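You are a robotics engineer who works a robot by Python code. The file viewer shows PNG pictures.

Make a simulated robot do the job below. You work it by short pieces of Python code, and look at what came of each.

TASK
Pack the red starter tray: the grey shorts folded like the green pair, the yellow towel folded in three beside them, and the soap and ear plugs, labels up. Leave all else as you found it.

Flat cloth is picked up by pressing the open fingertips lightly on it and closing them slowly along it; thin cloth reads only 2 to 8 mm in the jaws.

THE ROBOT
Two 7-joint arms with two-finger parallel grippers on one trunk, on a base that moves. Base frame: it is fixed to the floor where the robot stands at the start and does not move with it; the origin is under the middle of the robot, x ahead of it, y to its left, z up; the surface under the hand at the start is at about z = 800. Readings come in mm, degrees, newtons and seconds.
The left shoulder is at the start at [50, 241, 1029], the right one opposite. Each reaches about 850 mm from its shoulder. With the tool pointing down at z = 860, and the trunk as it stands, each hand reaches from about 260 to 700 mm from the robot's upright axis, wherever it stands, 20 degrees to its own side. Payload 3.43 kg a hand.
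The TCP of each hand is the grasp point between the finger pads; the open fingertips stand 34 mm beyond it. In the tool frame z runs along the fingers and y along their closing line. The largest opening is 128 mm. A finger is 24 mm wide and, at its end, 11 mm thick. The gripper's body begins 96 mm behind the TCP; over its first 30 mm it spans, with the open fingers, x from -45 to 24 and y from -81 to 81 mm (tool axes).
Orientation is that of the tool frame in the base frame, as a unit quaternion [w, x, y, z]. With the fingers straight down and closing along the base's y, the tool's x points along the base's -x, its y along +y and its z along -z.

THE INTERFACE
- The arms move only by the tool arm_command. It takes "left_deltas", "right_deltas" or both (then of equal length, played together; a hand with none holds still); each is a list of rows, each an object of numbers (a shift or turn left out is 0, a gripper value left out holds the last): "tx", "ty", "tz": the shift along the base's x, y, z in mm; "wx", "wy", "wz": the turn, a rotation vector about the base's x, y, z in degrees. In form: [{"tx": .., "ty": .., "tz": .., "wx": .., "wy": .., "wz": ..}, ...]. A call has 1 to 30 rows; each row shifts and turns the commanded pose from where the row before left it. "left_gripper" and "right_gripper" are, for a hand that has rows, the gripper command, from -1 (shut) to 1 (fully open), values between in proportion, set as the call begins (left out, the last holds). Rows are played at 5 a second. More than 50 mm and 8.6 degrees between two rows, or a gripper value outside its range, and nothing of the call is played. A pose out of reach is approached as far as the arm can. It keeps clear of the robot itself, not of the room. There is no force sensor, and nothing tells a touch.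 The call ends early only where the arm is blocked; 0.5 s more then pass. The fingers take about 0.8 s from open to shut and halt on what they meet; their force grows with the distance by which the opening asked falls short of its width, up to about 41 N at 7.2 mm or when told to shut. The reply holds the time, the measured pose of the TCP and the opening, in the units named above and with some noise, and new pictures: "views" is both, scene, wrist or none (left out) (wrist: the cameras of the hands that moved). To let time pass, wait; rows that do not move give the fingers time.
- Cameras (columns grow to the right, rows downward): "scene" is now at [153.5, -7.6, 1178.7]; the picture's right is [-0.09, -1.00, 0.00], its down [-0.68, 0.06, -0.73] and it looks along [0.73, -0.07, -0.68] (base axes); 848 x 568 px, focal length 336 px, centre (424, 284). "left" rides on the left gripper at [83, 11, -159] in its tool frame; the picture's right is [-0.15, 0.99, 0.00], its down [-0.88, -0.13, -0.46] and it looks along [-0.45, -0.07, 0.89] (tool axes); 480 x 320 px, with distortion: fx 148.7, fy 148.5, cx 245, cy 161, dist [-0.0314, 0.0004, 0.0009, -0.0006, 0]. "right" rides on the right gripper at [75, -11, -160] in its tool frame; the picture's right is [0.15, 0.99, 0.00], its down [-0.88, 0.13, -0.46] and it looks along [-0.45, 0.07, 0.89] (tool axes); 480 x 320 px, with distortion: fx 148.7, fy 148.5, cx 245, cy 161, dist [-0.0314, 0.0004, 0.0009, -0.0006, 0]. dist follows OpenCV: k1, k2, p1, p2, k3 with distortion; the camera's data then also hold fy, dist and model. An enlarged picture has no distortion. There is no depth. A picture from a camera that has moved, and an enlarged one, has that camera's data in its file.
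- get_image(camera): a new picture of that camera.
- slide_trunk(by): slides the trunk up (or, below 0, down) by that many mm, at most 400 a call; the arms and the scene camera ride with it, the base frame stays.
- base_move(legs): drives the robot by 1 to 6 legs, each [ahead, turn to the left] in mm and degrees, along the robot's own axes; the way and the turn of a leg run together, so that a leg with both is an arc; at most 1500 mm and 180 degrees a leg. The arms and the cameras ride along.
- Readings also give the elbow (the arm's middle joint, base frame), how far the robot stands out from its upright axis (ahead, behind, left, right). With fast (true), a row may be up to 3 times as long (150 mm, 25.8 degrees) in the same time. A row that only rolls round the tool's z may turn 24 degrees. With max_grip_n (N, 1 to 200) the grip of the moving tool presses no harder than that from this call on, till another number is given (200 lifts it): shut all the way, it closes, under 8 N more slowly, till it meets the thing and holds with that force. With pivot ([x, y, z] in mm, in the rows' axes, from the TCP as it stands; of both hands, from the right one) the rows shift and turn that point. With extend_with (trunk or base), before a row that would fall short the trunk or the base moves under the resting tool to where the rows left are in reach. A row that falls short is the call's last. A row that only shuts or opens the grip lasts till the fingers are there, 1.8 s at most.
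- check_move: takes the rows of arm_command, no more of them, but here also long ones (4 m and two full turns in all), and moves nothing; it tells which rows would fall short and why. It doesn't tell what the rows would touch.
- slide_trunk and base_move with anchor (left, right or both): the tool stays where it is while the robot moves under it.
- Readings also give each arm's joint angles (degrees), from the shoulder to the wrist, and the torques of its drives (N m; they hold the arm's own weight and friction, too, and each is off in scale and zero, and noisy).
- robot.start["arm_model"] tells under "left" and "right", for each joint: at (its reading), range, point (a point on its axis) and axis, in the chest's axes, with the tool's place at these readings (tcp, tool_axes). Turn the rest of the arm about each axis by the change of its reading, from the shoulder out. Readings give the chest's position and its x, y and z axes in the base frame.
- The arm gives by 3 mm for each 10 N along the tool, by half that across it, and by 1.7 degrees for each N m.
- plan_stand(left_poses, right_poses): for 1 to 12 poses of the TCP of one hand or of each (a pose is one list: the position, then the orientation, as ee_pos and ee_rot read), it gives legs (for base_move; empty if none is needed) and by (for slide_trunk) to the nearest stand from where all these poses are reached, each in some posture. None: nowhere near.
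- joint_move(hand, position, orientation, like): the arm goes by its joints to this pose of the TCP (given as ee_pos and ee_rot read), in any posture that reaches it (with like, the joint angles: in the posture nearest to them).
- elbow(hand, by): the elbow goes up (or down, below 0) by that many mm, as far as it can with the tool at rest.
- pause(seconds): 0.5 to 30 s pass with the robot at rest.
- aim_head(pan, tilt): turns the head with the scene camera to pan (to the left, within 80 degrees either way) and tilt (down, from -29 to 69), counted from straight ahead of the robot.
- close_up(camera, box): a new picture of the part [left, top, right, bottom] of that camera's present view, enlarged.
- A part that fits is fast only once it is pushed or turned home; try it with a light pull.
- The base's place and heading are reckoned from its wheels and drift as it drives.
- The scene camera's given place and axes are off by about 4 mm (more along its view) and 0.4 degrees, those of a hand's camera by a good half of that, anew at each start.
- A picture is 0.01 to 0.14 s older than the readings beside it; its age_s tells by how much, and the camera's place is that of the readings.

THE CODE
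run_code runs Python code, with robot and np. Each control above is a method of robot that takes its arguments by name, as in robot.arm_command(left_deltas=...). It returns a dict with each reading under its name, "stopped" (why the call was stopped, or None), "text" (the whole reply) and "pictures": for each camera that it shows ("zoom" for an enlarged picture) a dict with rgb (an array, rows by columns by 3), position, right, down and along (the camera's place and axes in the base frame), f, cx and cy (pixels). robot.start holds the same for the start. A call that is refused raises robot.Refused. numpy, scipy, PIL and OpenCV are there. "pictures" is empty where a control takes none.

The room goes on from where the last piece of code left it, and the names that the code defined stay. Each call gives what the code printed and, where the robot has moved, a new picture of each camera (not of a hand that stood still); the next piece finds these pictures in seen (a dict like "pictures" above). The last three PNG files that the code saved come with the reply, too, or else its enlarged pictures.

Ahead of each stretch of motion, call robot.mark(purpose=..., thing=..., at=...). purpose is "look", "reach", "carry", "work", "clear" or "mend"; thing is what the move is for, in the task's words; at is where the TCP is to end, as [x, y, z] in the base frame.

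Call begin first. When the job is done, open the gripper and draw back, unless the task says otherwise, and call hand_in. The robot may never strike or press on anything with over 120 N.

Request:
begin()

```text
The code runs in /workdir/runs/start0.
clock: 0.0
left_ee_pos: [510.0, 191.5, 964.9]
left_ee_rot: [0.0, -0.001, 1.0, 0.0]
left_finger_gap: 128.1
left_joint angles: [104.2, 33.0, -80.0, 79.8, -80.9, 109.3, -130.4]
left_joint torques: [13.39, -0.55, 8.01, 0.45, 0.01, -0.03, -0.12]
left_elbow: [312.0, 393.0, 1099.0]
right_ee_pos: [446.1, -243.6, 983.5]
right_ee_rot: [0.0, 0.001, 1.0, 0.0]
right_finger_gap: 128.1
right_joint angles: [103.5, 45.9, -73.1, 95.5, -76.9, 115.2, -125.9]
right_joint torques: [12.4, -1.18, 5.21, -0.78, 0.12, 0.01, 0.0]
right_elbow: [272.0, -450.0, 1088.0]
trunk travel left (down, up): [-200.0, 201.0]
robot x, y, heading: [-2.8, -1.5, -0.1]
stands out: [560.0, 280.0, 460.0, 520.0]
chest position: [-0.0, 0.0, 1028.7]
chest axes: [[1.0, 0.0, 0.0], [0.0, 1.0, 0.0], [0.0, 0.0, 1.0]]
head pan, tilt: [-5.2, 42.9]
at 0 s; pictures: scene, right, left
```

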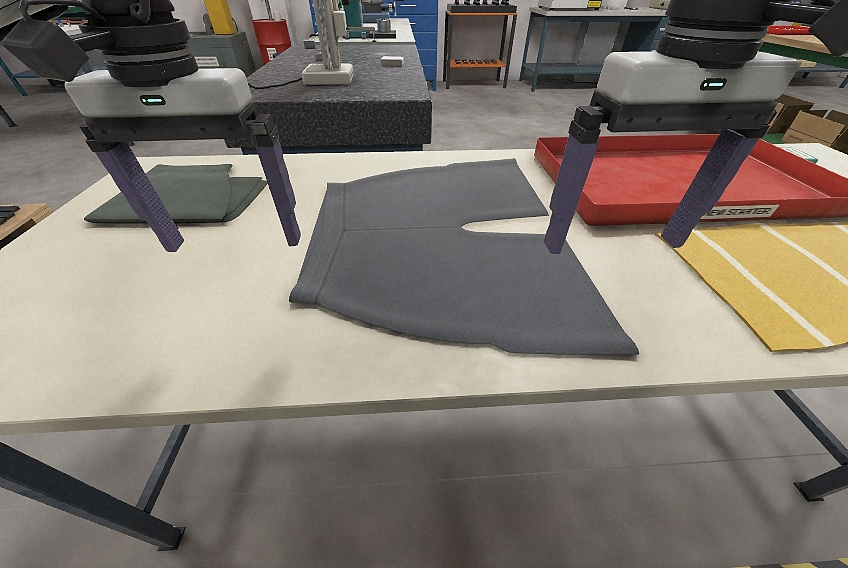

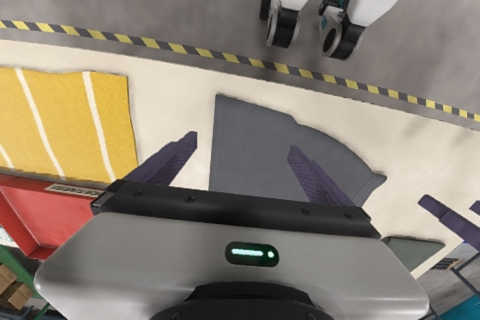

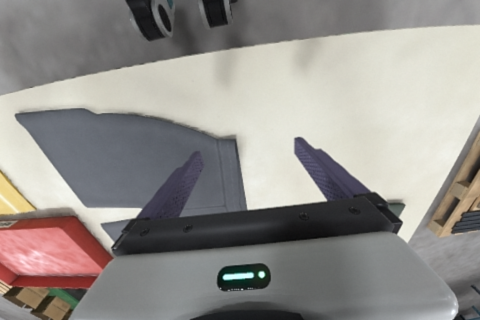

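```python
print(robot.start.keys())
import json
print(robot.start['arm_model'])
p=robot.start['pictures']['scene']
print({k:v for k,v in p.items() if k!='rgb'})
from PIL import Image
r=robot.close_up(camera='scene',box=[70,140,290,260]); Image.fromarray(r['pictures']['zoom']['rgb']).save('a.png')
print({k:(v if k!='rgb' else v.shape) for k,v in r['pictures']['zoom'].items()})
r=robot.close_up(camera='scene',box=[270,130,660,390]); Image.fromarray(r['pictures']['zoom']['rgb']).save('b.png')
r=robot.close_up(camera='scene',box=[520,110,848,370]); Image.fromarray(r['pictures']['zoom']['rgb']).save('c.png')
```

```text
dict_keys(['stopped', 'text', 'clock', 'left_ee_pos', 'left_ee_rot', 'left_finger_gap', 'left_joint angles', 'left_joint torques', 'left_elbow', 'right_ee_pos', 'right_ee_rot', 'right_finger_gap', 'right_joint angles', 'right_joint torques', 'right_elbow', 'trunk travel left (down, up)', 'robot x, y, heading', 'stands out', 'chest position', 'chest axes', 'head pan, tilt', 'pictures', 'arm_model'])
{'left': {'at': [104.2, 32.96, -80.01, 79.83, -80.86, 109.29, -130.41], 'range': [[-66.0, 170.0], [-23.0, 147.0], [-147.0, 147.0], [2.0, 144.0], [-164.0, 164.0], [-115.0, 115.0], [-172.0, 172.0]], 'point': [[50.0, 176.7, 0.0], [50.0, 241.1, 0.0], [125.6, 291.7, 19.1], [311.7, 393.3, 69.8], [384.9, 338.1, 104.6], [509.9, 191.7, 172.2], [510.0, 191.7, 117.2]], 'axis': [[0.0, -1.0, 0.0], [-0.2454, 0.0, 0.9694], [-0.8134, -0.5441, -0.2059], [0.3331, -0.1455, -0.9316], [-0.613, 0.7173, -0.3312], [0.7602, 0.6497, -0.0001], [-0.0005, 0.0008, 1.0]], 'slides': [False, False, False, False, False, False, False], 'tcp': [510.0, 191.5, -63.8], 'tool_axes': [[-1.0, -0.0018, -0.0005], [-0.0018, 1.0, -0.0008], [0.0005, -0.0008, -1.0]]}, 'right': {'at': [103.47, 45.89, -73.09, 95.54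, -76.93, 115.15, -125.91], 'range': [[-66.0, 170.0], [-23.0, 147.0], [-147.0, 147.0], [2.0, 144.0], [-164.0, 164.0], [-115.0, 115.0], [-172.0, 172.0]], 'point': [[50.0, -176.8, 0.0], [50.0, -241.2, 0.0], [113.0, -307.9, 15.1], [271.9, -450.4, 59.1], [337.6, -393.1, 104.0], [446.1, -243.7, 190.7], [446.1, -243.7, 135.7]], 'axis': [[0.0, -1.0, 0.0], [0.2329, 0.0, -0.9725], [0.677, -0.7179, 0.1621], [-0.4259, -0.2024, 0.8819], [0.5321, 0.7323, 0.425], [-0.8091, 0.5876, 0.0006], [-0.0005, 0.0004, -1.0]], 'slides': [False, False, False, False, False, False, False], 'tcp': [446.0, -243.6, -45.3], 'tool_axes': [[-1.0, 0.0014, 0.0005], [0.0014, 1.0, 0.0004], [-0.0005, 0.0004, -1.0]]}}
{'position': array([ 153.5,   -7.6, 1178.7]), 'right': array([-0.0907, -0.9959,  0.    ]), 'down': array([-0.6781,  0.0617, -0.7323]), 'along': array([ 0.7293, -0.0664, -0.6809]), 'f': 335.5, 'cx': 424.0, 'cy': 284.0, 'age_s': 0.076}
{'position': array([ 153.5,   -7.6, 1178.7]), 'right': array([-0.0907, -0.9959,  0.    ]), 'down': array([-0.6781,  0.0617, -0.7323]), 'along': array([ 0.7293, -0.0664, -0.6809]), 'f': 1293.1, 'cx': 1364.5, 'cy': 607.8, 'age_s': 0.076, 'rgb': (568, 848, 3)}
at 0 s; pictures: a.png, b.png, c.png
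```

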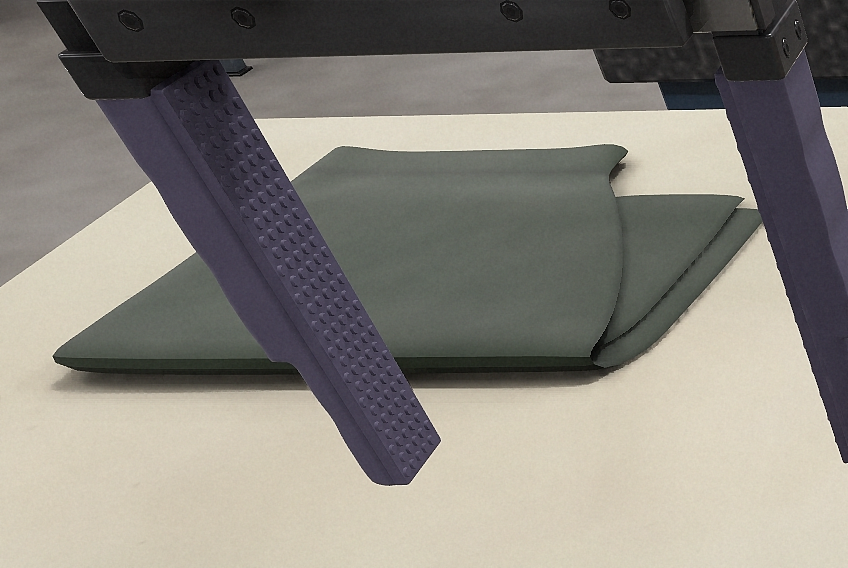

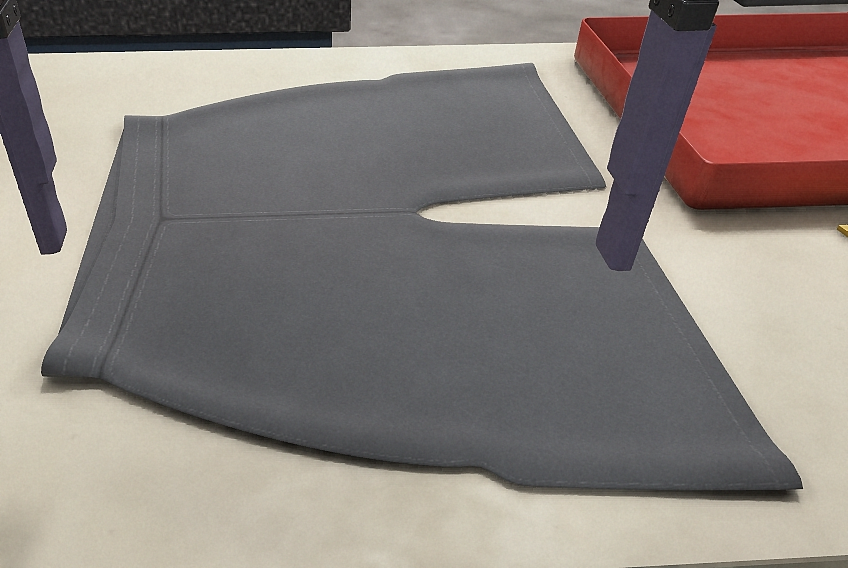

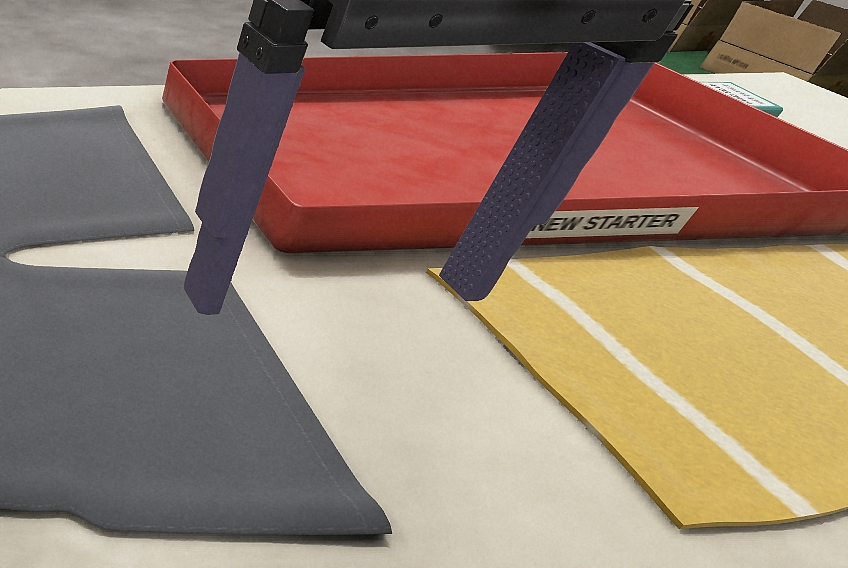

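```python
S0=robot.start['pictures']['scene']
robot.mark(purpose='look',thing='tray, towel, soap and ear plugs',at=[446,-244,983])
r=robot.aim_head(pan=-45,tilt=38)
S1=r['pictures']['scene']
print(r['text'])
Image.fromarray(S1['rgb']).save('a.png')
```

```text
clock: 1.5
left_ee_pos: [510.0, 191.6, 964.9]
left_ee_rot: [0.0, -0.001, 1.0, 0.0]
left_finger_gap: 128.1
left_joint angles: [104.2, 33.0, -80.0, 79.8, -80.9, 109.3, -130.4]
left_joint torques: [13.24, -0.43, 8.0, 0.39, 0.04, -0.03, -0.12]
left_elbow: [312.0, 393.0, 1099.0]
right_ee_pos: [446.1, -243.6, 983.5]
right_ee_rot: [0.0, 0.001, 1.0, 0.0]
right_finger_gap: 128.1
right_joint angles: [103.5, 45.9, -73.1, 95.5, -76.9, 115.2, -125.9]
right_joint torques: [13.08, -1.51, 5.23, -1.27, 0.02, 0.06, 0.01]
right_elbow: [272.0, -450.0, 1088.0]
trunk travel left (down, up): [-200.0, 201.0]
robot x, y, heading: [-2.8, -1.5, -0.1]
stands out: [560.0, 280.0, 460.0, 520.0]
chest position: [-0.0, 0.0, 1028.7]
chest axes: [[1.0, 0.0, 0.0], [0.0, 1.0, 0.0], [0.0, 0.0, 1.0]]
head pan, tilt: [-45.0, 38.0]
at 1 s; pictures: scene, a.png
```

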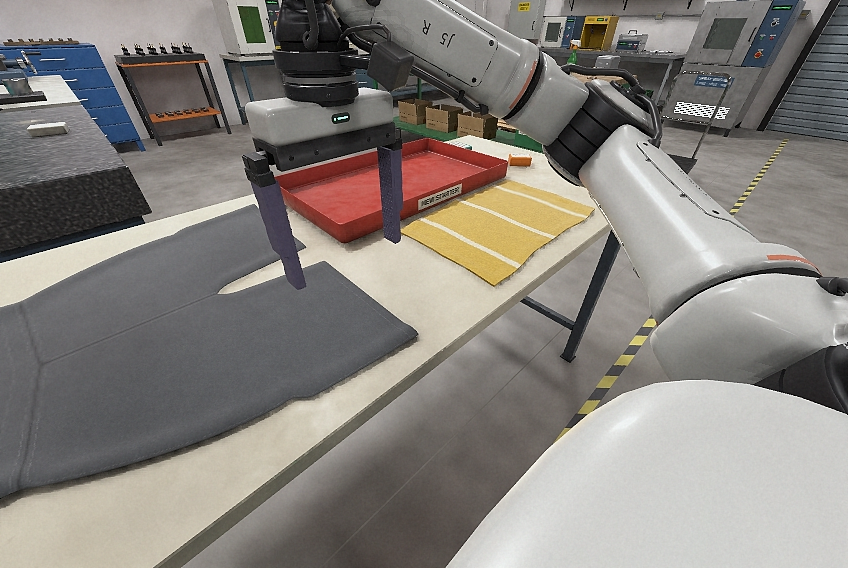

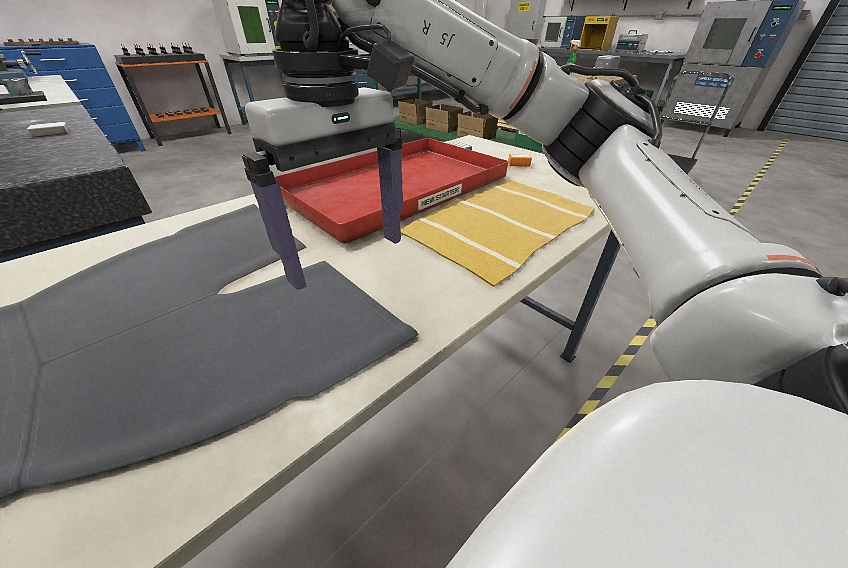

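```python
import cv2
def ray(p,u,v):
    if 'dist' in p and p.get('dist') is not None:
        K=np.array([[p['f'],0,p['cx']],[0,p.get('fy',p['f']),p['cy']],[0,0,1.]])
        x,y=cv2.undistortPoints(np.array([[[u,v]]],float),K,np.array(p['dist'],float))[0,0]
    else:
        x=(u-p['cx'])/p['f']; y=(v-p['cy'])/p['f']
    return np.array(p['along'])+x*np.array(p['right'])+y*np.array(p['down'])
def bp(p,u,v,z=800):
    d=ray(p,u,v); o=np.array(p['position'],float); return o+d*(z-o[2])/d[2]
def proj(p,P):
    d=np.atleast_2d(np.array(P,float))-np.array(p['position'])
    z=d@np.array(p['along']); x=d@np.array(p['right'])/z; y=d@np.array(p['down'])/z
    if p.get('dist') is not None:
        k1,k2,p1,p2,k3=p['dist']; r2=x*x+y*y; s=1+k1*r2+k2*r2*r2+k3*r2**3
        x,y=x*s+2*p1*x*y+p2*(r2+2*x*x), y*s+p1*(r2+2*y*y)+2*p2*x*y
    return np.stack([p['f']*x+p['cx'],p.get('fy',p['f'])*y+p['cy']],-1)
def ortho(p,x0,x1,y0,y1,z=800,s=1.0,grid=50,fn=None):
    # picture: up = +x, left = +y
    H=int((x1-x0)*s); W=int((y1-y0)*s)
    X,Y=np.meshgrid(x1-np.arange(H)/s,y1-np.arange(W)/s,indexing='ij')
    P=np.stack([X,Y,np.full_like(X,z)],-1).reshape(-1,3)
    uv=proj(p,P).reshape(H,W,2).astype(np.float32)
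    im=cv2.remap(np.ascontiguousarray(p['rgb']),uv[...,0],uv[...,1],cv2.INTER_CUBIC)
    if grid:
        ov=im.copy()
        for x in range(int(np.ceil(x0/grid))*grid,int(x1),grid):
            r_=int((x1-x)*s); cv2.line(ov,(0,r_),(W,r_),(0,200,255),1)
        for y in range(int(np.ceil(y0/grid))*grid,int(y1),grid):
            c=int((y1-y)*s); cv2.line(ov,(c,0),(c,H),(0,200,255),1)
        im=cv2.addWeighted(im,0.7,ov,0.3,0)
        for x in range(int(np.ceil(x0/grid))*grid,int(x1),grid):
            cv2.putText(im,str(x),(2,int((x1-x)*s)-2),0,0.4,(0,0,255),1)
        for y in range(int(np.ceil(y0/grid))*grid,int(y1),grid*(2 if s*grid<55 else 1)):
            cv2.putText(im,str(y),(int((y1-y)*s)+2,12),0,0.4,(0,0,255),1)
    if fn: Image.fromarray(im).save(fn)
    return im
def zoom(cam,box,fn=None):
    z=robot.close_up(camera=cam,box=box)['pictures']['zoom']
    if fn: Image.fromarray(z['rgb']).save(fn)
    return z
def tri(obs):
    A=np.zeros((3,3));b=np.zeros(3)
    for p,u,v in obs:
        d=ray(p,u,v); d/=np.linalg.norm(d); M=np.eye(3)-np.outer(d,d); A+=M; b+=M@np.array(p['position'])
    return np.linalg.solve(A,b)
np.set_printoptions(precision=1,suppress=True)
Z1=zoom('scene',[430,110,580,210],'a.png')
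ortho(S0,250,1150,-900,800,s=0.8,fn='b.png')
ortho(S1,250,1150,-1400,200,s=0.8,fn='c.png')
print(robot.start['pictures']['right'].keys())
```

```text
dict_keys(['position', 'right', 'down', 'along', 'f', 'cx', 'cy', 'fy', 'dist', 'model', 'age_s', 'rgb'])
at 1 s; pictures: a.png, b.png, c.png
```

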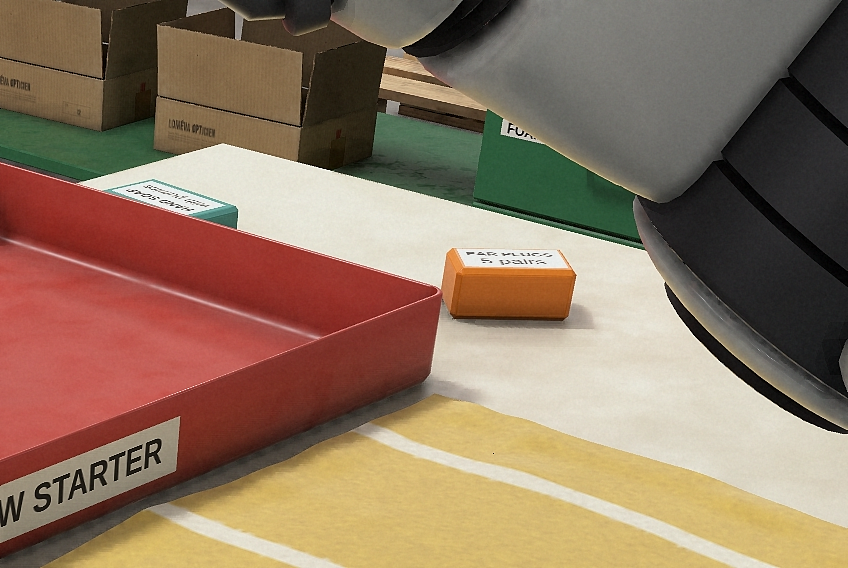

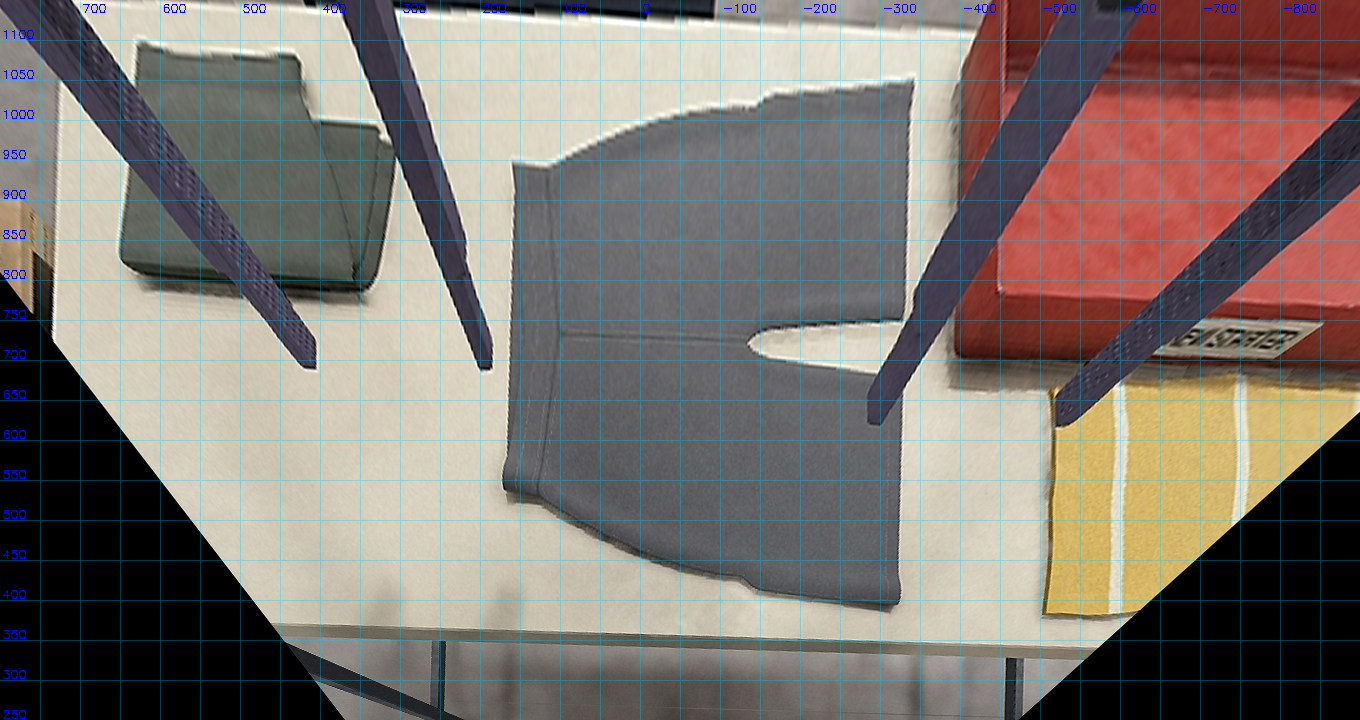

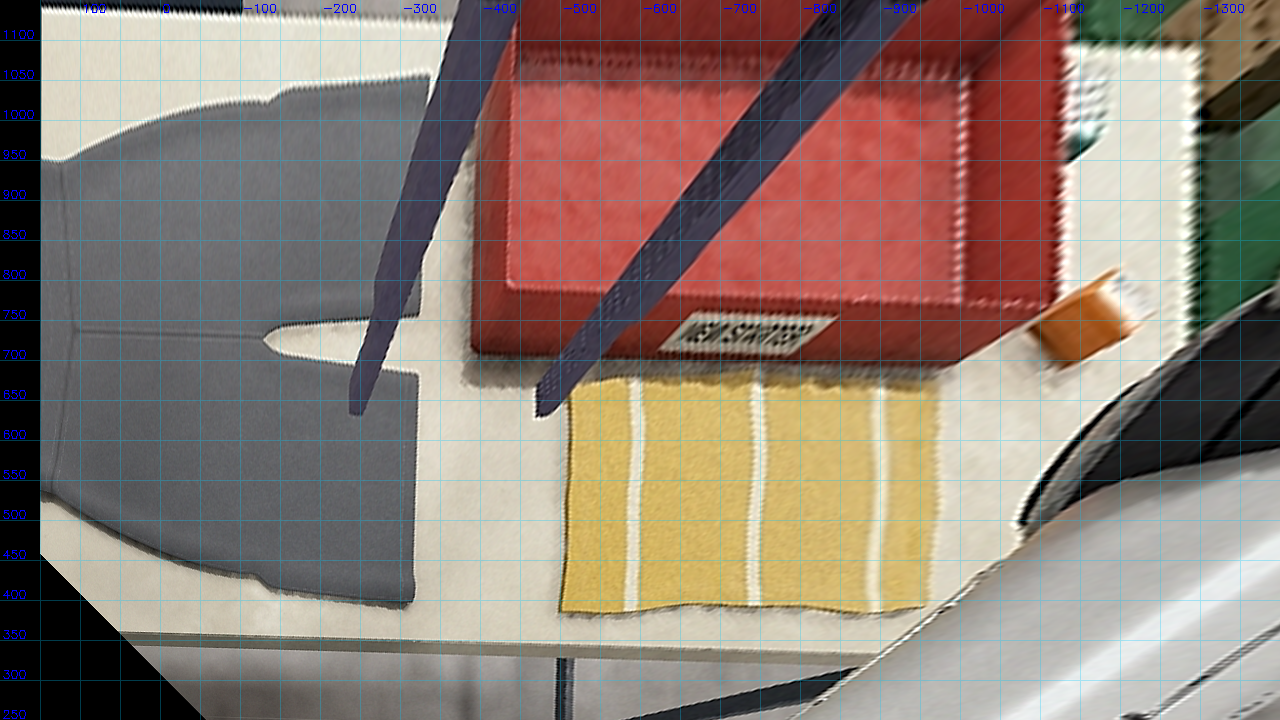

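```python
from scipy.spatial.transform import Rotation as Rot
def q2R(q): return Rot.from_quat([q[1],q[2],q[3],q[0]])
def R2q(R):
    x,y,z,w=R.as_quat(); return [float(w),float(x),float(y),float(z)]
DOWN=q2R([0,0,1,0])
def ori(yaw=0,pitch=0,roll=0):
    # yaw about z of the tool first; then lean so that the fingers point forward (+x) by pitch, to +y by roll
    return Rot.from_euler('x',roll,degrees=True)*Rot.from_euler('y',-pitch,degrees=True)*Rot.from_euler('z',yaw,degrees=True)*DOWN
for x in (800,900,1030):
  for pitch in (0,20,40):
    try:
        r=robot.plan_stand(left_poses=[[x-90,140,835]+R2q(ori(0,pitch))],right_poses=[[x,-290,835]+R2q(ori(0,pitch))])
        print(x,pitch,r['text'])
    except Exception as e: print(x,pitch,e)
zl=zoom('left',[60,0,300,160],'a.png')
zr=zoom('right',[200,0,440,160],'b.png')
```

```text
800 0 legs: [[0.0, -18.4], [237.2, 0.0], [0.0, 18.4]]
by: 100.0
800 20 legs: [[225.0, 0.0]]
by: 100.0
800 40 legs: [[150.0, 0.0]]
by: 0.0
900 0 legs: None
by: None
900 20 legs: [[0.0, -18.4], [237.2, 0.0], [0.0, 18.4]]
by: 100.0
900 40 legs: [[225.0, 0.0]]
by: 100.0
1030 0 legs: None
by: None
1030 20 legs: None
by: None
1030 40 legs: None
by: None
at 1 s; pictures: scene, a.png, b.png
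```

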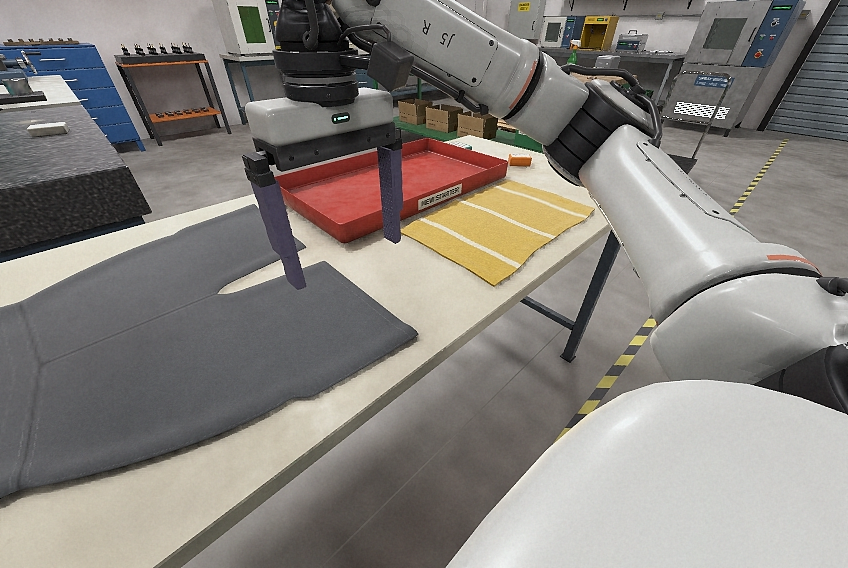

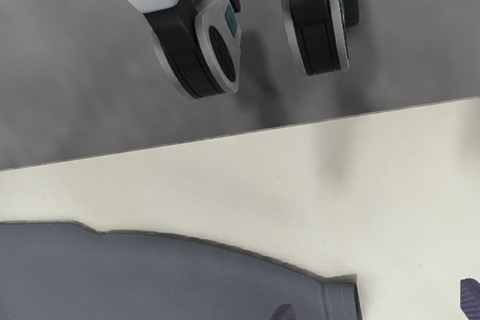

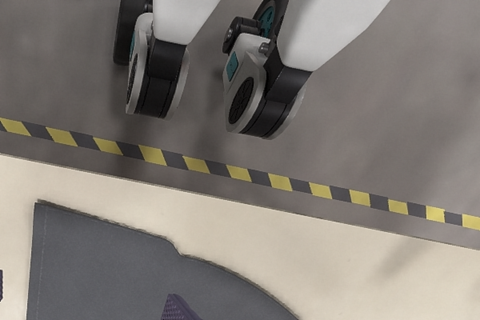

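```python
from scipy.optimize import least_squares
AM=robot.start['arm_model']
def fk(hand,q):
    m=AM[hand]; R=np.eye(3); t=np.zeros(3); pts=[]
    for i in range(7):
        a=np.array(m['axis'][i]); a=a/np.linalg.norm(a); p=np.array(m['point'][i])
        pts.append(R@p+t)
        Ri=Rot.from_rotvec(a*np.radians(q[i]-m['at'][i])).as_matrix()
        t=t+R@(p-Ri@p); R=R@Ri
    return R@np.array(m['tcp'])+t, R@np.array(m['tool_axes']).T, pts
def ik(hand,P,Rt,base=(0,0,0),chz=1028.7,q0=None,margin=3):
    Rb=Rot.from_euler('z',base[2],degrees=True)
    Pl=Rb.inv().apply(np.array(P,float)-np.array([base[0],base[1],chz])); Rl=(Rb.inv()*Rt).as_matrix()
    rg=np.array(AM[hand]['range']); lo=rg[:,0]+margin; hi=rg[:,1]-margin
    q0=np.clip(np.array(AM[hand]['at'] if q0 is None else q0,float),lo+.1,hi-.1)
    def f(q):
        p,R,_=fk(hand,q)
        return np.r_[p-Pl,200*Rot.from_matrix(R@Rl.T).as_rotvec(),0.01*(q-q0)]
    s=least_squares(f,q0,bounds=(lo,hi))
    return s.x,np.linalg.norm(s.fun[:6])
for x,pitch,yaw in [(880,0,0),(900,0,0),(950,0,0),(1000,30,0),(1000,45,0),(1030,45,0),(1030,45,180),(1030,60,180),(1080,60,180)]:
    r=robot.plan_stand(right_poses=[[x,-290,835]+R2q(ori(yaw,pitch))]); print(x,pitch,yaw,r['text'].replace('\n',' '))
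for pitch in (45,55,65):
    r=robot.plan_stand(left_poses=[[925,140,830]+R2q(ori(180,pitch))],right_poses=[[1020,-290,830]+R2q(ori(180,pitch))]); print(pitch,r['text'].replace('\n',' '))
# table height by triangulation
R0=robot.start['pictures']['right']; L0=robot.start['pictures']['left']
print(tri([(S0,772,351),(R0,128,76)]), tri([(S0,638,354),(R0,216,94),(L0,15,114)]), tri([(S0,289,301),(R0,387,177),(L0,236,137)]))
```

```text
880 0 0 legs: [[0.0, -45.0], [212.1, 0.0], [0.0, 105.0]] by: -100.0
900 0 0 legs: [[0.0, -45.0], [212.1, 0.0], [0.0, 105.0]] by: -100.0
950 0 0 legs: [[0.0, 3.6], [1202.3, 0.0], [0.0, -3.6]] by: -100.0
1000 30 0 legs: [[0.0, -45.0], [212.1, 0.0], [0.0, 105.0]] by: -100.0
1000 45 0 legs: [[0.0, -26.6], [167.7, 0.0], [0.0, 86.6]] by: -100.0
1030 45 0 legs: [[0.0, -45.0], [212.1, 0.0], [0.0, 105.0]] by: -100.0
1030 45 180 legs: [[0.0, -45.0], [212.1, 0.0], [0.0, 105.0]] by: -100.0
1030 60 180 legs: [[0.0, -26.6], [167.7, 0.0], [0.0, 86.6]] by: -100.0
1080 60 180 legs: [[0.0, -45.0], [212.1, 0.0], [0.0, 105.0]] by: -100.0
45 legs: None by: None
55 legs: [[0.0, -18.4], [237.2, 0.0], [0.0, 18.4]] by: 100.0
65 legs: [[0.0, -18.4], [237.2, 0.0], [0.0, 18.4]] by: 100.0
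[ 382.2 -497.2  802.9] [ 393.7 -314.7  804.6] [529.1 166.6 808.7]
at 1 s; pictures: scene
```

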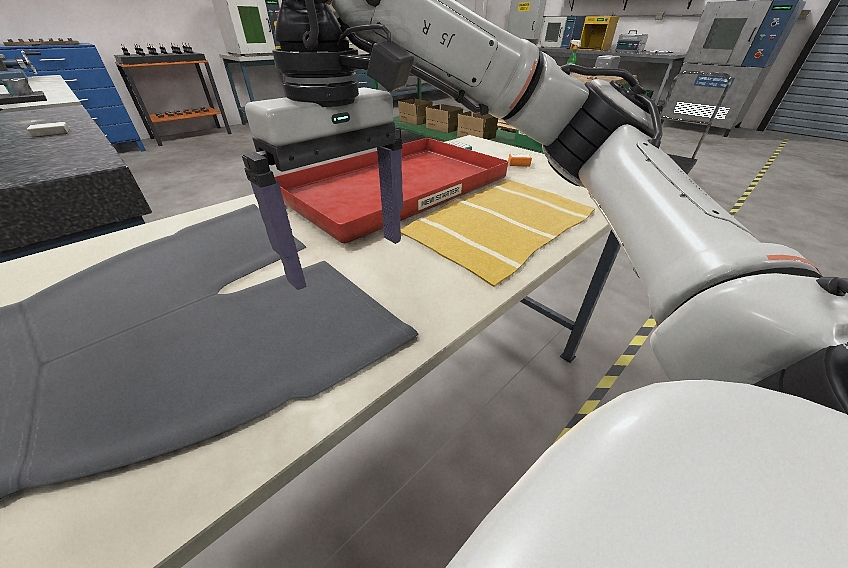

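```python
print('leg R',tri([(L0,153,25),(R0,282,33)]),'leg L',tri([(L0,215,15),(R0,343,45)]))
print('table edge',[bp(S0,u,v) for u,v in [(0,423),(400,400),(847,375)]])
Z2=zoom('scene',[260,120,520,290],'a.png')
Z3=zoom('scene',[390,160,610,300],'b.png')
for x,y in [(800,0),(850,-241),(860,-241),(870,-241)]:
    r=robot.plan_stand(left_poses=[[x,241,835]+R2q(ori(0,0))],right_poses=[[x,-241,835]+R2q(ori(0,0))]); print(x,r['text'].replace('\n',' '))
for hd in (10,15,20,30):
  for bx in (225,):
    Rb=Rot.from_euler('z',hd,degrees=True)
    Lp=Rb.apply([850,241,0])+[0,0,835]; Rp=Rb.apply([850,-241,0])+[0,0,835]
    r=robot.plan_stand(left_poses=[list(Lp)+R2q(ori(hd,0))],right_poses=[list(Rp)+R2q(ori(hd,0))]); print(hd,r['text'].replace('\n',' '))
```

```text
leg R [ 148.7 -130.8  363.7] leg L [160.4 126.3 388.9]
table edge [array([370.1, 460.9, 800. ]), array([356.8,   3. , 800. ]), array([ 339.1, -569.6,  800. ])]
800 legs: [[225.0, 0.0]] by: 100.0
850 legs: [[0.0, 3.6], [1202.3, 0.0], [0.0, -3.6]] by: -100.0
860 legs: [[0.0, 3.6], [1202.3, 0.0], [0.0, -3.6]] by: -100.0
870 legs: [[0.0, 3.6], [1202.3, 0.0], [0.0, -3.6]] by: -100.0
10 legs: [[0.0, 3.6], [1202.3, 0.0], [0.0, -3.6]] by: -100.0
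15 legs: [[0.0, 10.6], [1220.9, 0.0], [0.0, -10.6]] by: -100.0
20 legs: [[0.0, 10.6], [1220.9, 0.0], [0.0, -10.6]] by: -100.0
30 legs: [[0.0, 68.2], [403.9, 0.0], [0.0, -38.2]] by: 0.0
at 1 s; pictures: scene, a.png, b.png
```

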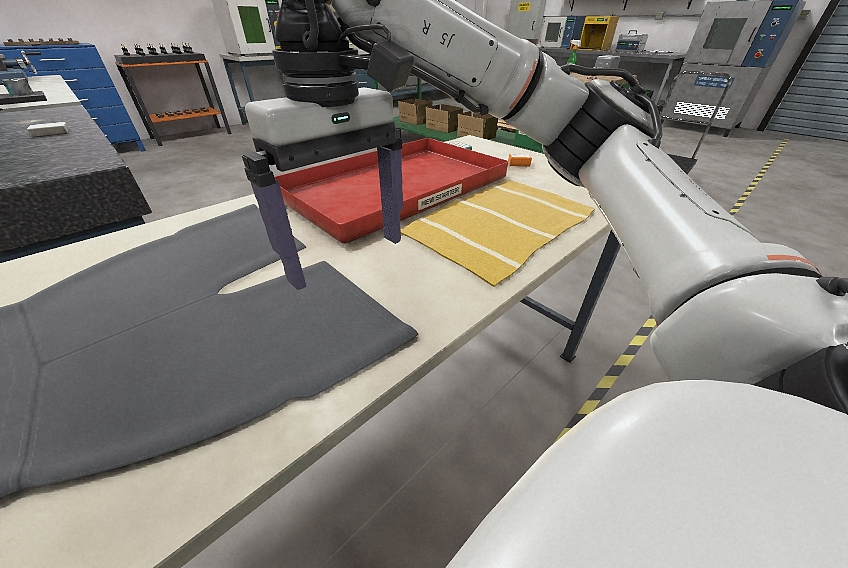

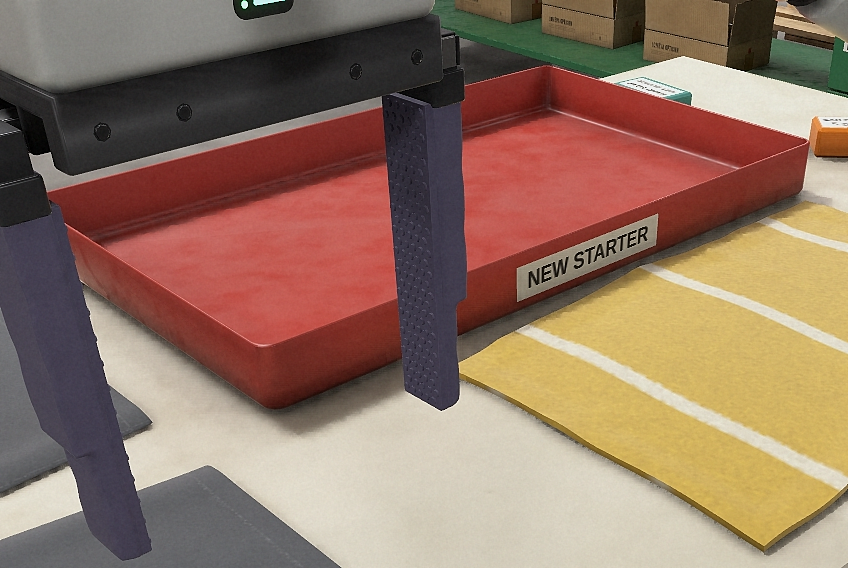

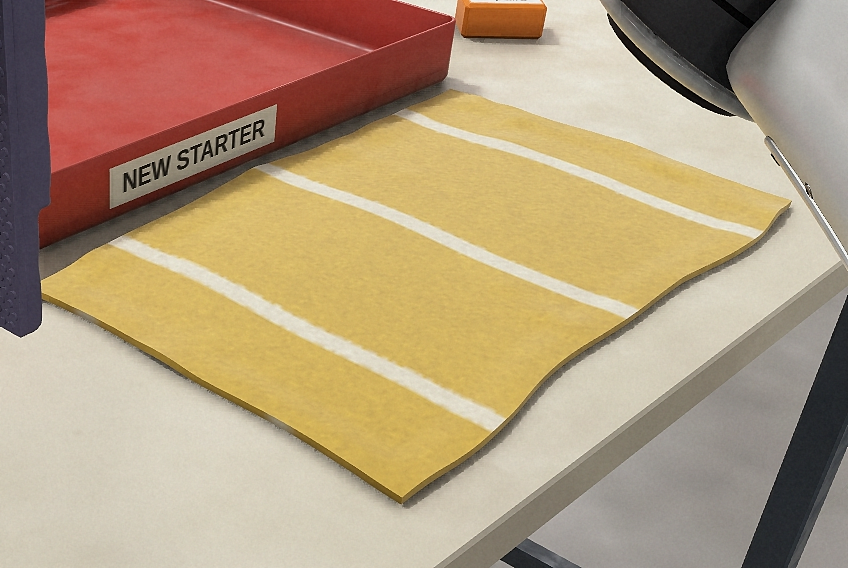

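```python
for z in (845,850,855):
    print(z,[bp(Z2,u,v,z) for u,v in [(262,347),(808,140),(549,66)]])
print('bottom',[bp(Z2,u,v,800) for u,v in [(272,409),(803,191)]], bp(Z2,549,109,803))
print('towel',[bp(Z3,u,v,805) for u,v in [(402,497),(792,201),(447,89),(40,292)]])
print('shorts',{k:bp(S0,u,v,808) for k,(u,v) in dict(wn=(289,299),wf=(328,183),hf=(515,159),hfi=(549,214),hn=(638,351),crotch=(461,228),wc=(343,231)).items()})
for hd,bx,by in [(0,225,-60),(8,225,-20),(12,225,-20)]:
  for pitch in (30,35,40,45):
    out=[]
    for hand,P in (('left',[915-34*np.sin(np.radians(pitch)),105,835]),('right',[1005-34*np.sin(np.radians(pitch)),-268,835])):
        for yaw in (0,180):
            q,e=ik(hand,P,ori(yaw,pitch),(bx,by,hd),1129,q0=None if yaw==0 else np.array(AM[hand]['at'])+[0,0,0,0,0,0,180])
            out.append(f'{hand} {yaw} e={e:.0f} {np.round(q)}')
    print(hd,pitch,*out,sep='\n   ')
```

```text
845 [array([ 713.3, -391.1,  845. ]), array([ 695.9, -996.2,  845. ]), array([ 1052.2, -1006.6,   845. ])]
850 [array([ 704.7, -386.2,  850. ]), array([ 687.7, -982.5,  850. ]), array([1038.7, -992.7,  850. ])]
855 [array([ 696.2, -381.4,  855. ]), array([ 679.4, -968.8,  855. ]), array([1025.2, -978.9,  855. ])]
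bottom [array([ 710.4, -389. ,  800. ]), array([ 687.6, -987.5,  800. ])] [1038.6 -993.2  803. ]
towel [array([ 382.3, -495.4,  805. ]), array([ 386.5, -946. ,  805. ]), array([ 666.7, -953.8,  805. ]), array([ 651.9, -505.9,  805. ])]
shorts {'wn': array([535.5, 167.5, 808. ]), 'wf': array([925.9, 153.4, 808. ]), 'hf': array([1023.2, -334.2,  808. ]), 'hfi': array([ 741. , -323.7,  808. ]), 'hn': array([ 393.7, -316.5,  808. ]), 'crotch': array([ 705.9, -131.4,  808. ]), 'wc': array([716.4, 100.2, 808. ])}
0
   30
   left 0 e=0 [  81.   27.  -92.   71. -119.   62. -127.]
   left 180 e=0 [  81.   27.  -92.   72. -119.   62.   53.]
   right 0 e=0 [  82.   10.  -90.   27. -103.   53. -159.]
   right 180 e=0 [  82.   10.  -90.   27. -103.   53.   21.]
0
   35
   left 0 e=0 [  80.   29.  -92.   77. -127.   60. -121.]
   left 180 e=0 [  80.   29.  -92.   77. -127.   60.   59.]
   right 0 e=0 [  81.   17.  -91.   41. -111.   49. -147.]
   right 180 e=0 [  81.   17.  -91.   41. -111.   49.   33.]
0
   40
   left 0 e=0 [  77.   31.  -92.   82. -136.   59. -115.]
   left 180 e=0 [  77.   31.  -92.   82. -136.   59.   65.]
   right 0 e=0 [  79.   21.  -92.   50. -120.   46. -138.]
   right 180 e=0 [  79.   21.  -92.   50. -120.   46.   42.]
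0
   45
   left 0 e=0 [  75.   33.  -91.   86. -145.   58. -110.]
   left 180 e=0 [  75.   33.  -91.   86. -145.   58.   70.]
   right 0 e=0 [  77.   25.  -91.   57. -131.   44. -129.]
   right 180 e=0 [  77.   25.  -91.   57. -131.   44.   51.]
8
   30
   left 0 e=0 [  83.    7.  -95.   55. -115.   59. -131.]
   left 180 e=0 [  83.    7.  -95.   55. -115.   59.   49.]
   right 0 e=0 [  80.   34.  -88.   50. -108.   55. -150.]
   right 180 e=0 [  80.   34.  -88.   50. -108.   55.   30.]
8
   35
   left 0 e=0 [  81.   10.  -95.   62. -124.   58. -124.]
   left 180 e=0 [  81.   10.  -95.   62. -124.   58.   56.]
   right 0 e=0 [  79.   38.  -88.   59. -115.   51. -143.]
   right 180 e=0 [  79.   38.  -88.   59. -115.   51.   37.]
8
   40
   left 0 e=0 [  79.   12.  -95.   68. -133.   57. -117.]
   left 180 e=0 [  79.   12.  -95.   68. -133.   57.   63.]
   right 0 e=0 [  77.   42.  -88.   65. -124.   47. -135.]
   right 180 e=0 [  77.   42.  -88.   65. -124.   47.   45.]
8
   45
   left 0 e=0 [  77.   14.  -94.   73. -142.   56. -111.]
   left 180 e=0 [  77.   14.  -94.   73. -142.   56.   69.]
   right 0 e=0 [  74.   44.  -87.   70. -133.   45. -128.]
   right 180 e=0 [  74.   44.  -87.   70. -133.   45.   52.]
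12
   30
   left 0 e=0 [  83.   -1.  -96.   46. -112.   58. -136.]
   left 180 e=0 [  83.   -1.  -96.   47. -112.   58.   44.]
   right 0 e=0 [  79.   42.  -88.   58. -110.   56. -147.]
   right 180 e=0 [  79.   42.  -88.   58. -110.   56.   33.]
12
   35
   left 0 e=0 [  82.    3.  -96.   55. -121.   55. -128.]
   left 180 e=0 [  82.    3.  -96.   55. -121.   55.   52.]
   right 0 e=0 [  78.   46.  -88.   65. -117.   52. -139.]
   right 180 e=0 [  78.   46.  -88.   65. -117.   52.   41.]
12
   40
   left 0 e=0 [  80.    6.  -96.   62. -130.   54. -120.]
   left 180 e=0 [  80.    6.  -96.   62. -130.   54.   60.]
   right 0 e=0 [  75.   49.  -87.   71. -125.   48. -132.]
   right 180 e=0 [  75.   49.  -87.   71. -125.   48.   48.]
12
   45
   left 0 e=0 [  78.    8.  -95.   67. -140.   54. -114.]
   left 180 e=0 [  78.    8.  -95.   67. -140.   54.   66.]
   right 0 e=0 [  72.   51.  -86.   76. -135.   46. -125.]
   right 180 e=0 [  72.   51.  -86.   76. -135.   46.   55.]
at 1 s; pictures: none, as the robot has not moved
```

```python
def stand_of(legs,b=(-2.8,-1.5,-0.1)):
    x,y,h=b
    for a,t in legs:
        if abs(t)<1e-6: x+=a*np.cos(np.radians(h)); y+=a*np.sin(np.radians(h))
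        else:
            r=a/np.radians(t); x+=r*(np.sin(np.radians(h+t))-np.sin(np.radians(h))); y+=-r*(np.cos(np.radians(h+t))-np.cos(np.radians(h)))
        h+=t
    return np.array([x,y,h])
for hd in (-60,-45,-30,-15,0,15,30,45):
  for zz in (760+75,1000):
    Rb=Rot.from_euler('z',hd,degrees=True); b=np.array([225,-150,0])
    Lp=Rb.apply([590,241,0])+b+[0,0,zz]; Rp=Rb.apply([590,-241,0])+b+[0,0,zz]
    r=robot.plan_stand(left_poses=[list(Lp)+R2q(ori(hd,0))],right_poses=[list(Rp)+R2q(ori(hd,0))])
    print(hd,zz,None if r['legs'] is None else stand_of(r['legs']),r['by'])
```

```text
-60 835 [  71.5 -376.6  -60.1] 0.0
-60 1000 [ 145.9 -526.9  -30.1] 100.0
-45 835 [ 145.9 -526.9  -30.1] 100.0
-45 1000 [ 145.9 -526.9  -30.1] 200.0
-30 835 [ 146.5 -376.8  -30.1] 100.0
-30 1000 [ 146.5 -376.8  -30.1] 200.0
-15 835 None None
-15 1000 None None
0 835 [ 221.9 -151.9   -0.1] 100.0
0 1000 [ 221.9 -151.9   -0.1] 200.0
15 835 None None
15 1000 None None
30 835 [147.3  73.3  29.9] 0.0
30 1000 [147.3  73.3  29.9] 200.0
45 835 [147.6 223.2  29.9] 0.0
45 1000 [147.6 223.2  29.9] 200.0
at 1 s; pictures: scene
```

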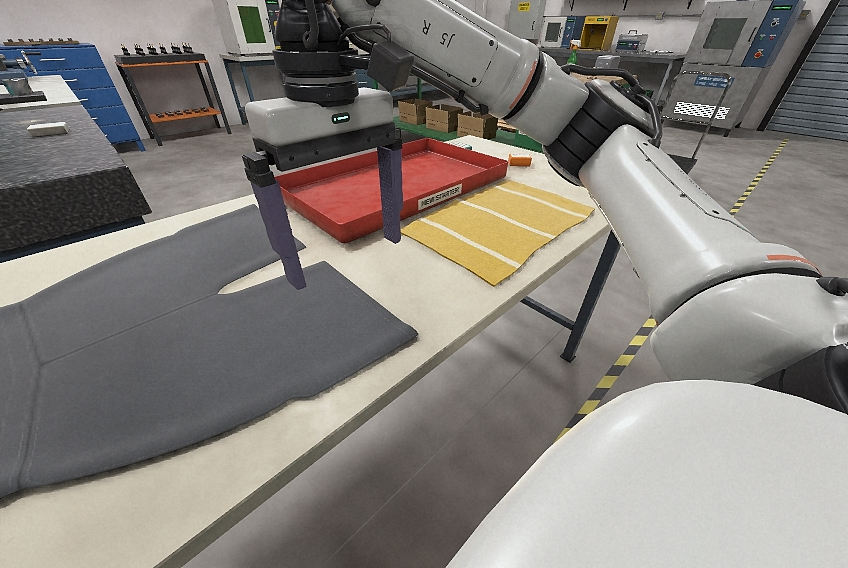

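```python
robot.mark(purpose='reach',thing='grey shorts',at=[985,-268,880])
r=robot.slide_trunk(by=100)
r=robot.aim_head(pan=5,tilt=45); S2=r['pictures']['scene']
Image.fromarray(S2['rgb']).save('a.png')
r=robot.base_move(legs=[[222,0]]); S3=r['pictures']['scene']
print(r['text'])
ortho(S3,350,1150,-900,800,z=805,s=0.8,fn='b.png')
```

```text
clock: 6.8
left_ee_pos: [732.9, 190.4, 1064.7]
left_ee_rot: [0.0, -0.001, 1.0, 0.0]
left_finger_gap: 128.1
left_joint angles: [104.2, 33.0, -80.1, 79.9, -80.8, 109.2, -130.4]
left_joint torques: [13.38, -0.22, 8.13, 0.31, 0.07, 0.0, -0.09]
left_elbow: [535.0, 392.0, 1199.0]
right_ee_pos: [668.8, -244.6, 1083.2]
right_ee_rot: [0.0, 0.001, 1.0, 0.0]
right_finger_gap: 128.1
right_joint angles: [103.3, 45.9, -72.9, 95.6, -77.1, 115.2, -125.9]
right_joint torques: [12.93, -0.75, 4.96, -0.85, 0.11, 0.07, -0.02]
right_elbow: [494.0, -451.0, 1188.0]
trunk travel left (down, up): [-300.0, 101.0]
robot x, y, heading: [223.3, 0.0, 0.2]
stands out: [560.0, 280.0, 460.0, 520.0]
chest position: [222.8, -0.7, 1129.2]
chest axes: [[1.0, -0.0006, -0.0002], [0.0006, 1.0, 0.0], [0.0002, 0.0, 1.0]]
head pan, tilt: [4.9, 45.1]
at 7 s; pictures: scene, right, left, a.png, b.png
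```

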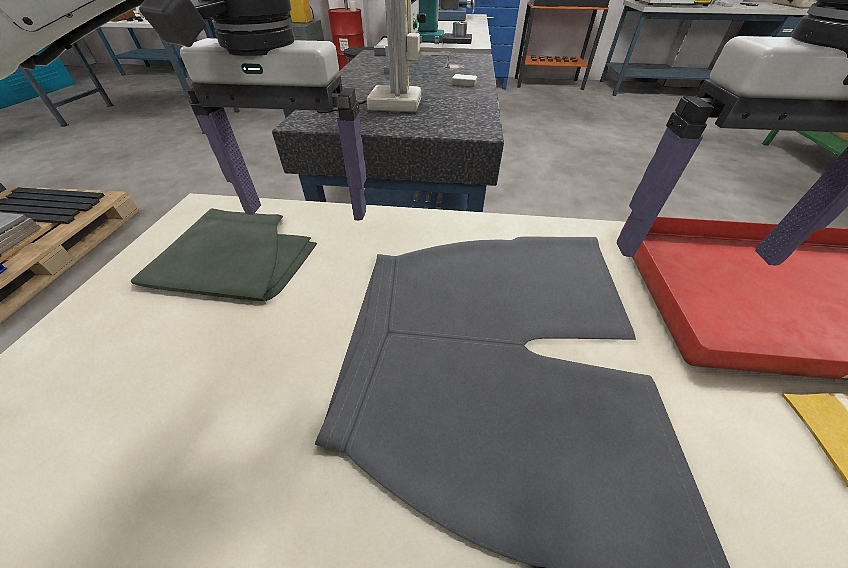

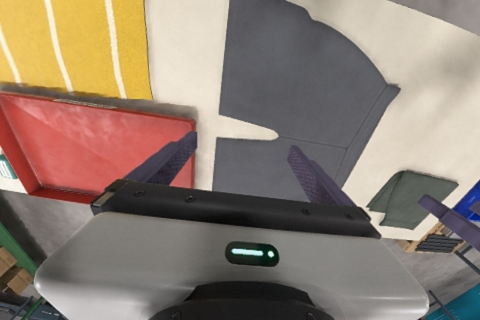

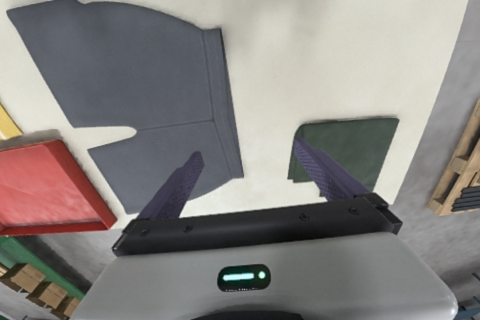

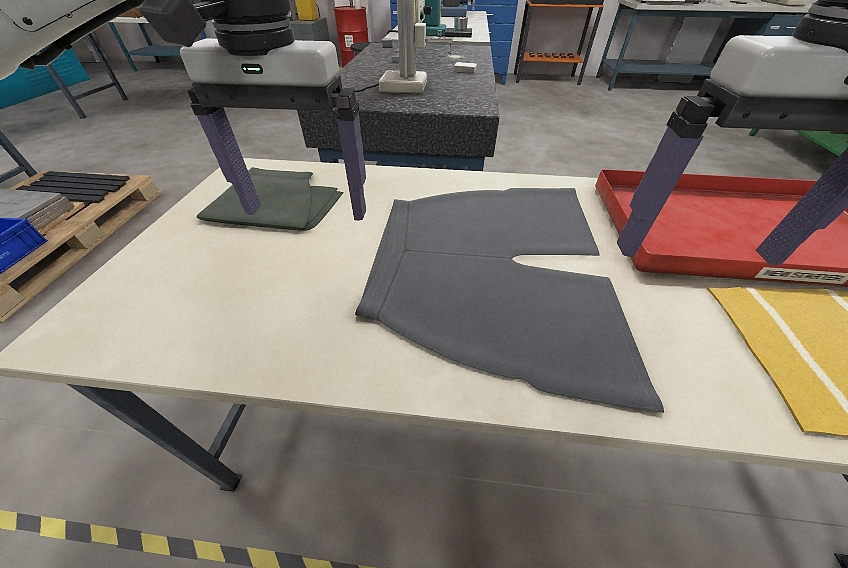

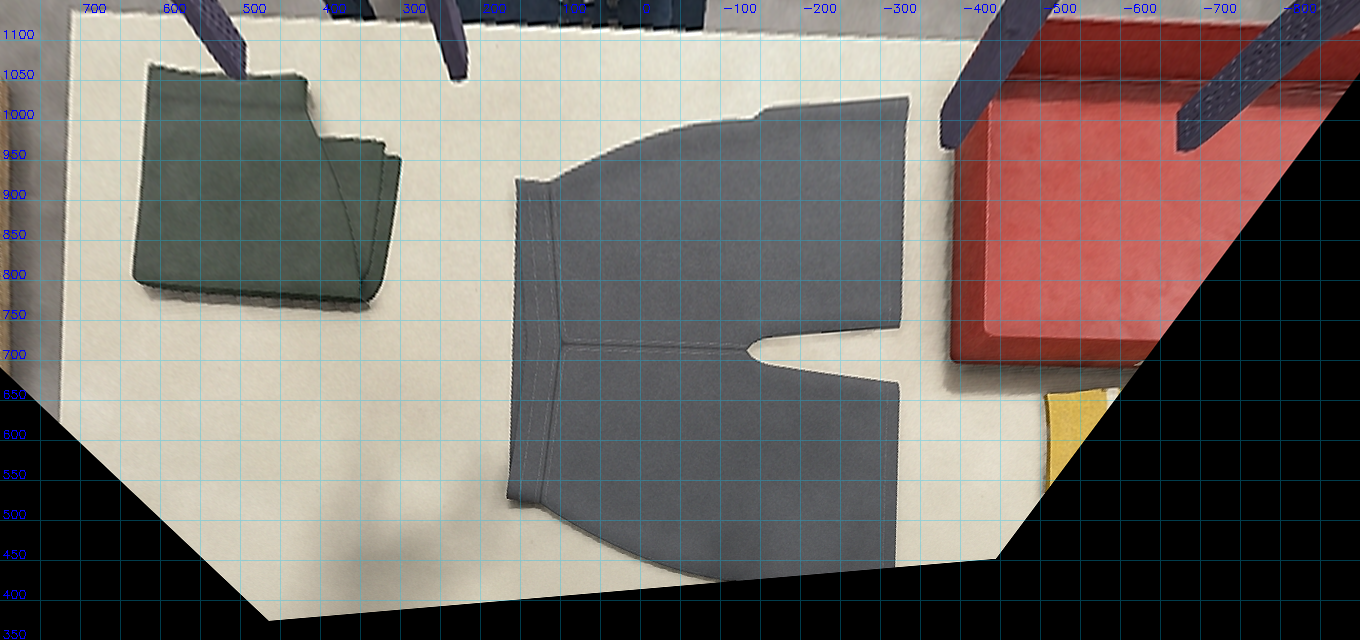

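```python
ZG=zoom('scene',[120,185,330,325],'a.png')
ZG2=zoom('scene',[225,205,345,305],'b.png')
ZS=zoom('scene',[340,200,660,410],'c.png')
L3=seen['left'];R3=seen['right']
print('green near-left',tri([(S3,132,283),(S2,197,217),(L3,399,119)]))
print('green far-left',tri([(S3,210,209),(S2,237,169)]))
print('green waist out',tri([(S3,283,215),(S2,314,172),(L3,288,181)]))
print('green hem',tri([(S3,317,243),(S2,344,192)]))
print('crotch',tri([(S3,524,345),(S2,512,259),(L3,137,133),(R3,278,137),(S0,461,228)]))
print('hem far',tri([(S3,597,238),(S2,574,188),(S0,515,159)]))
print('waist far',tri([(S3,378,255),(S2,394,200),(L3,244,177),(S0,328,183)]))
print('waist near',tri([(S3,315,443),(S2,355,316),(L3,220,28),(R3,401,88),(S0,289,300)]))
print('towel',tri([(S3,783,394),(S2,708,289),(R3,153,99)]))
```

```text
green near-left [787.  611.2 817.3]
green far-left [1188.3  731.7  729.4]
green waist out [854.1 295.2 931. ]
green hem [939.8 290.8 814.3]
crotch [ 721.7 -135.3  797. ]
hem far [1014.5 -330.4  812.6]
waist far [920.4 153.7 808. ]
waist near [527.9 164.7 809.5]
towel [ 659.8 -510.1  800.3]
at 7 s; pictures: a.png, b.png, c.png
```

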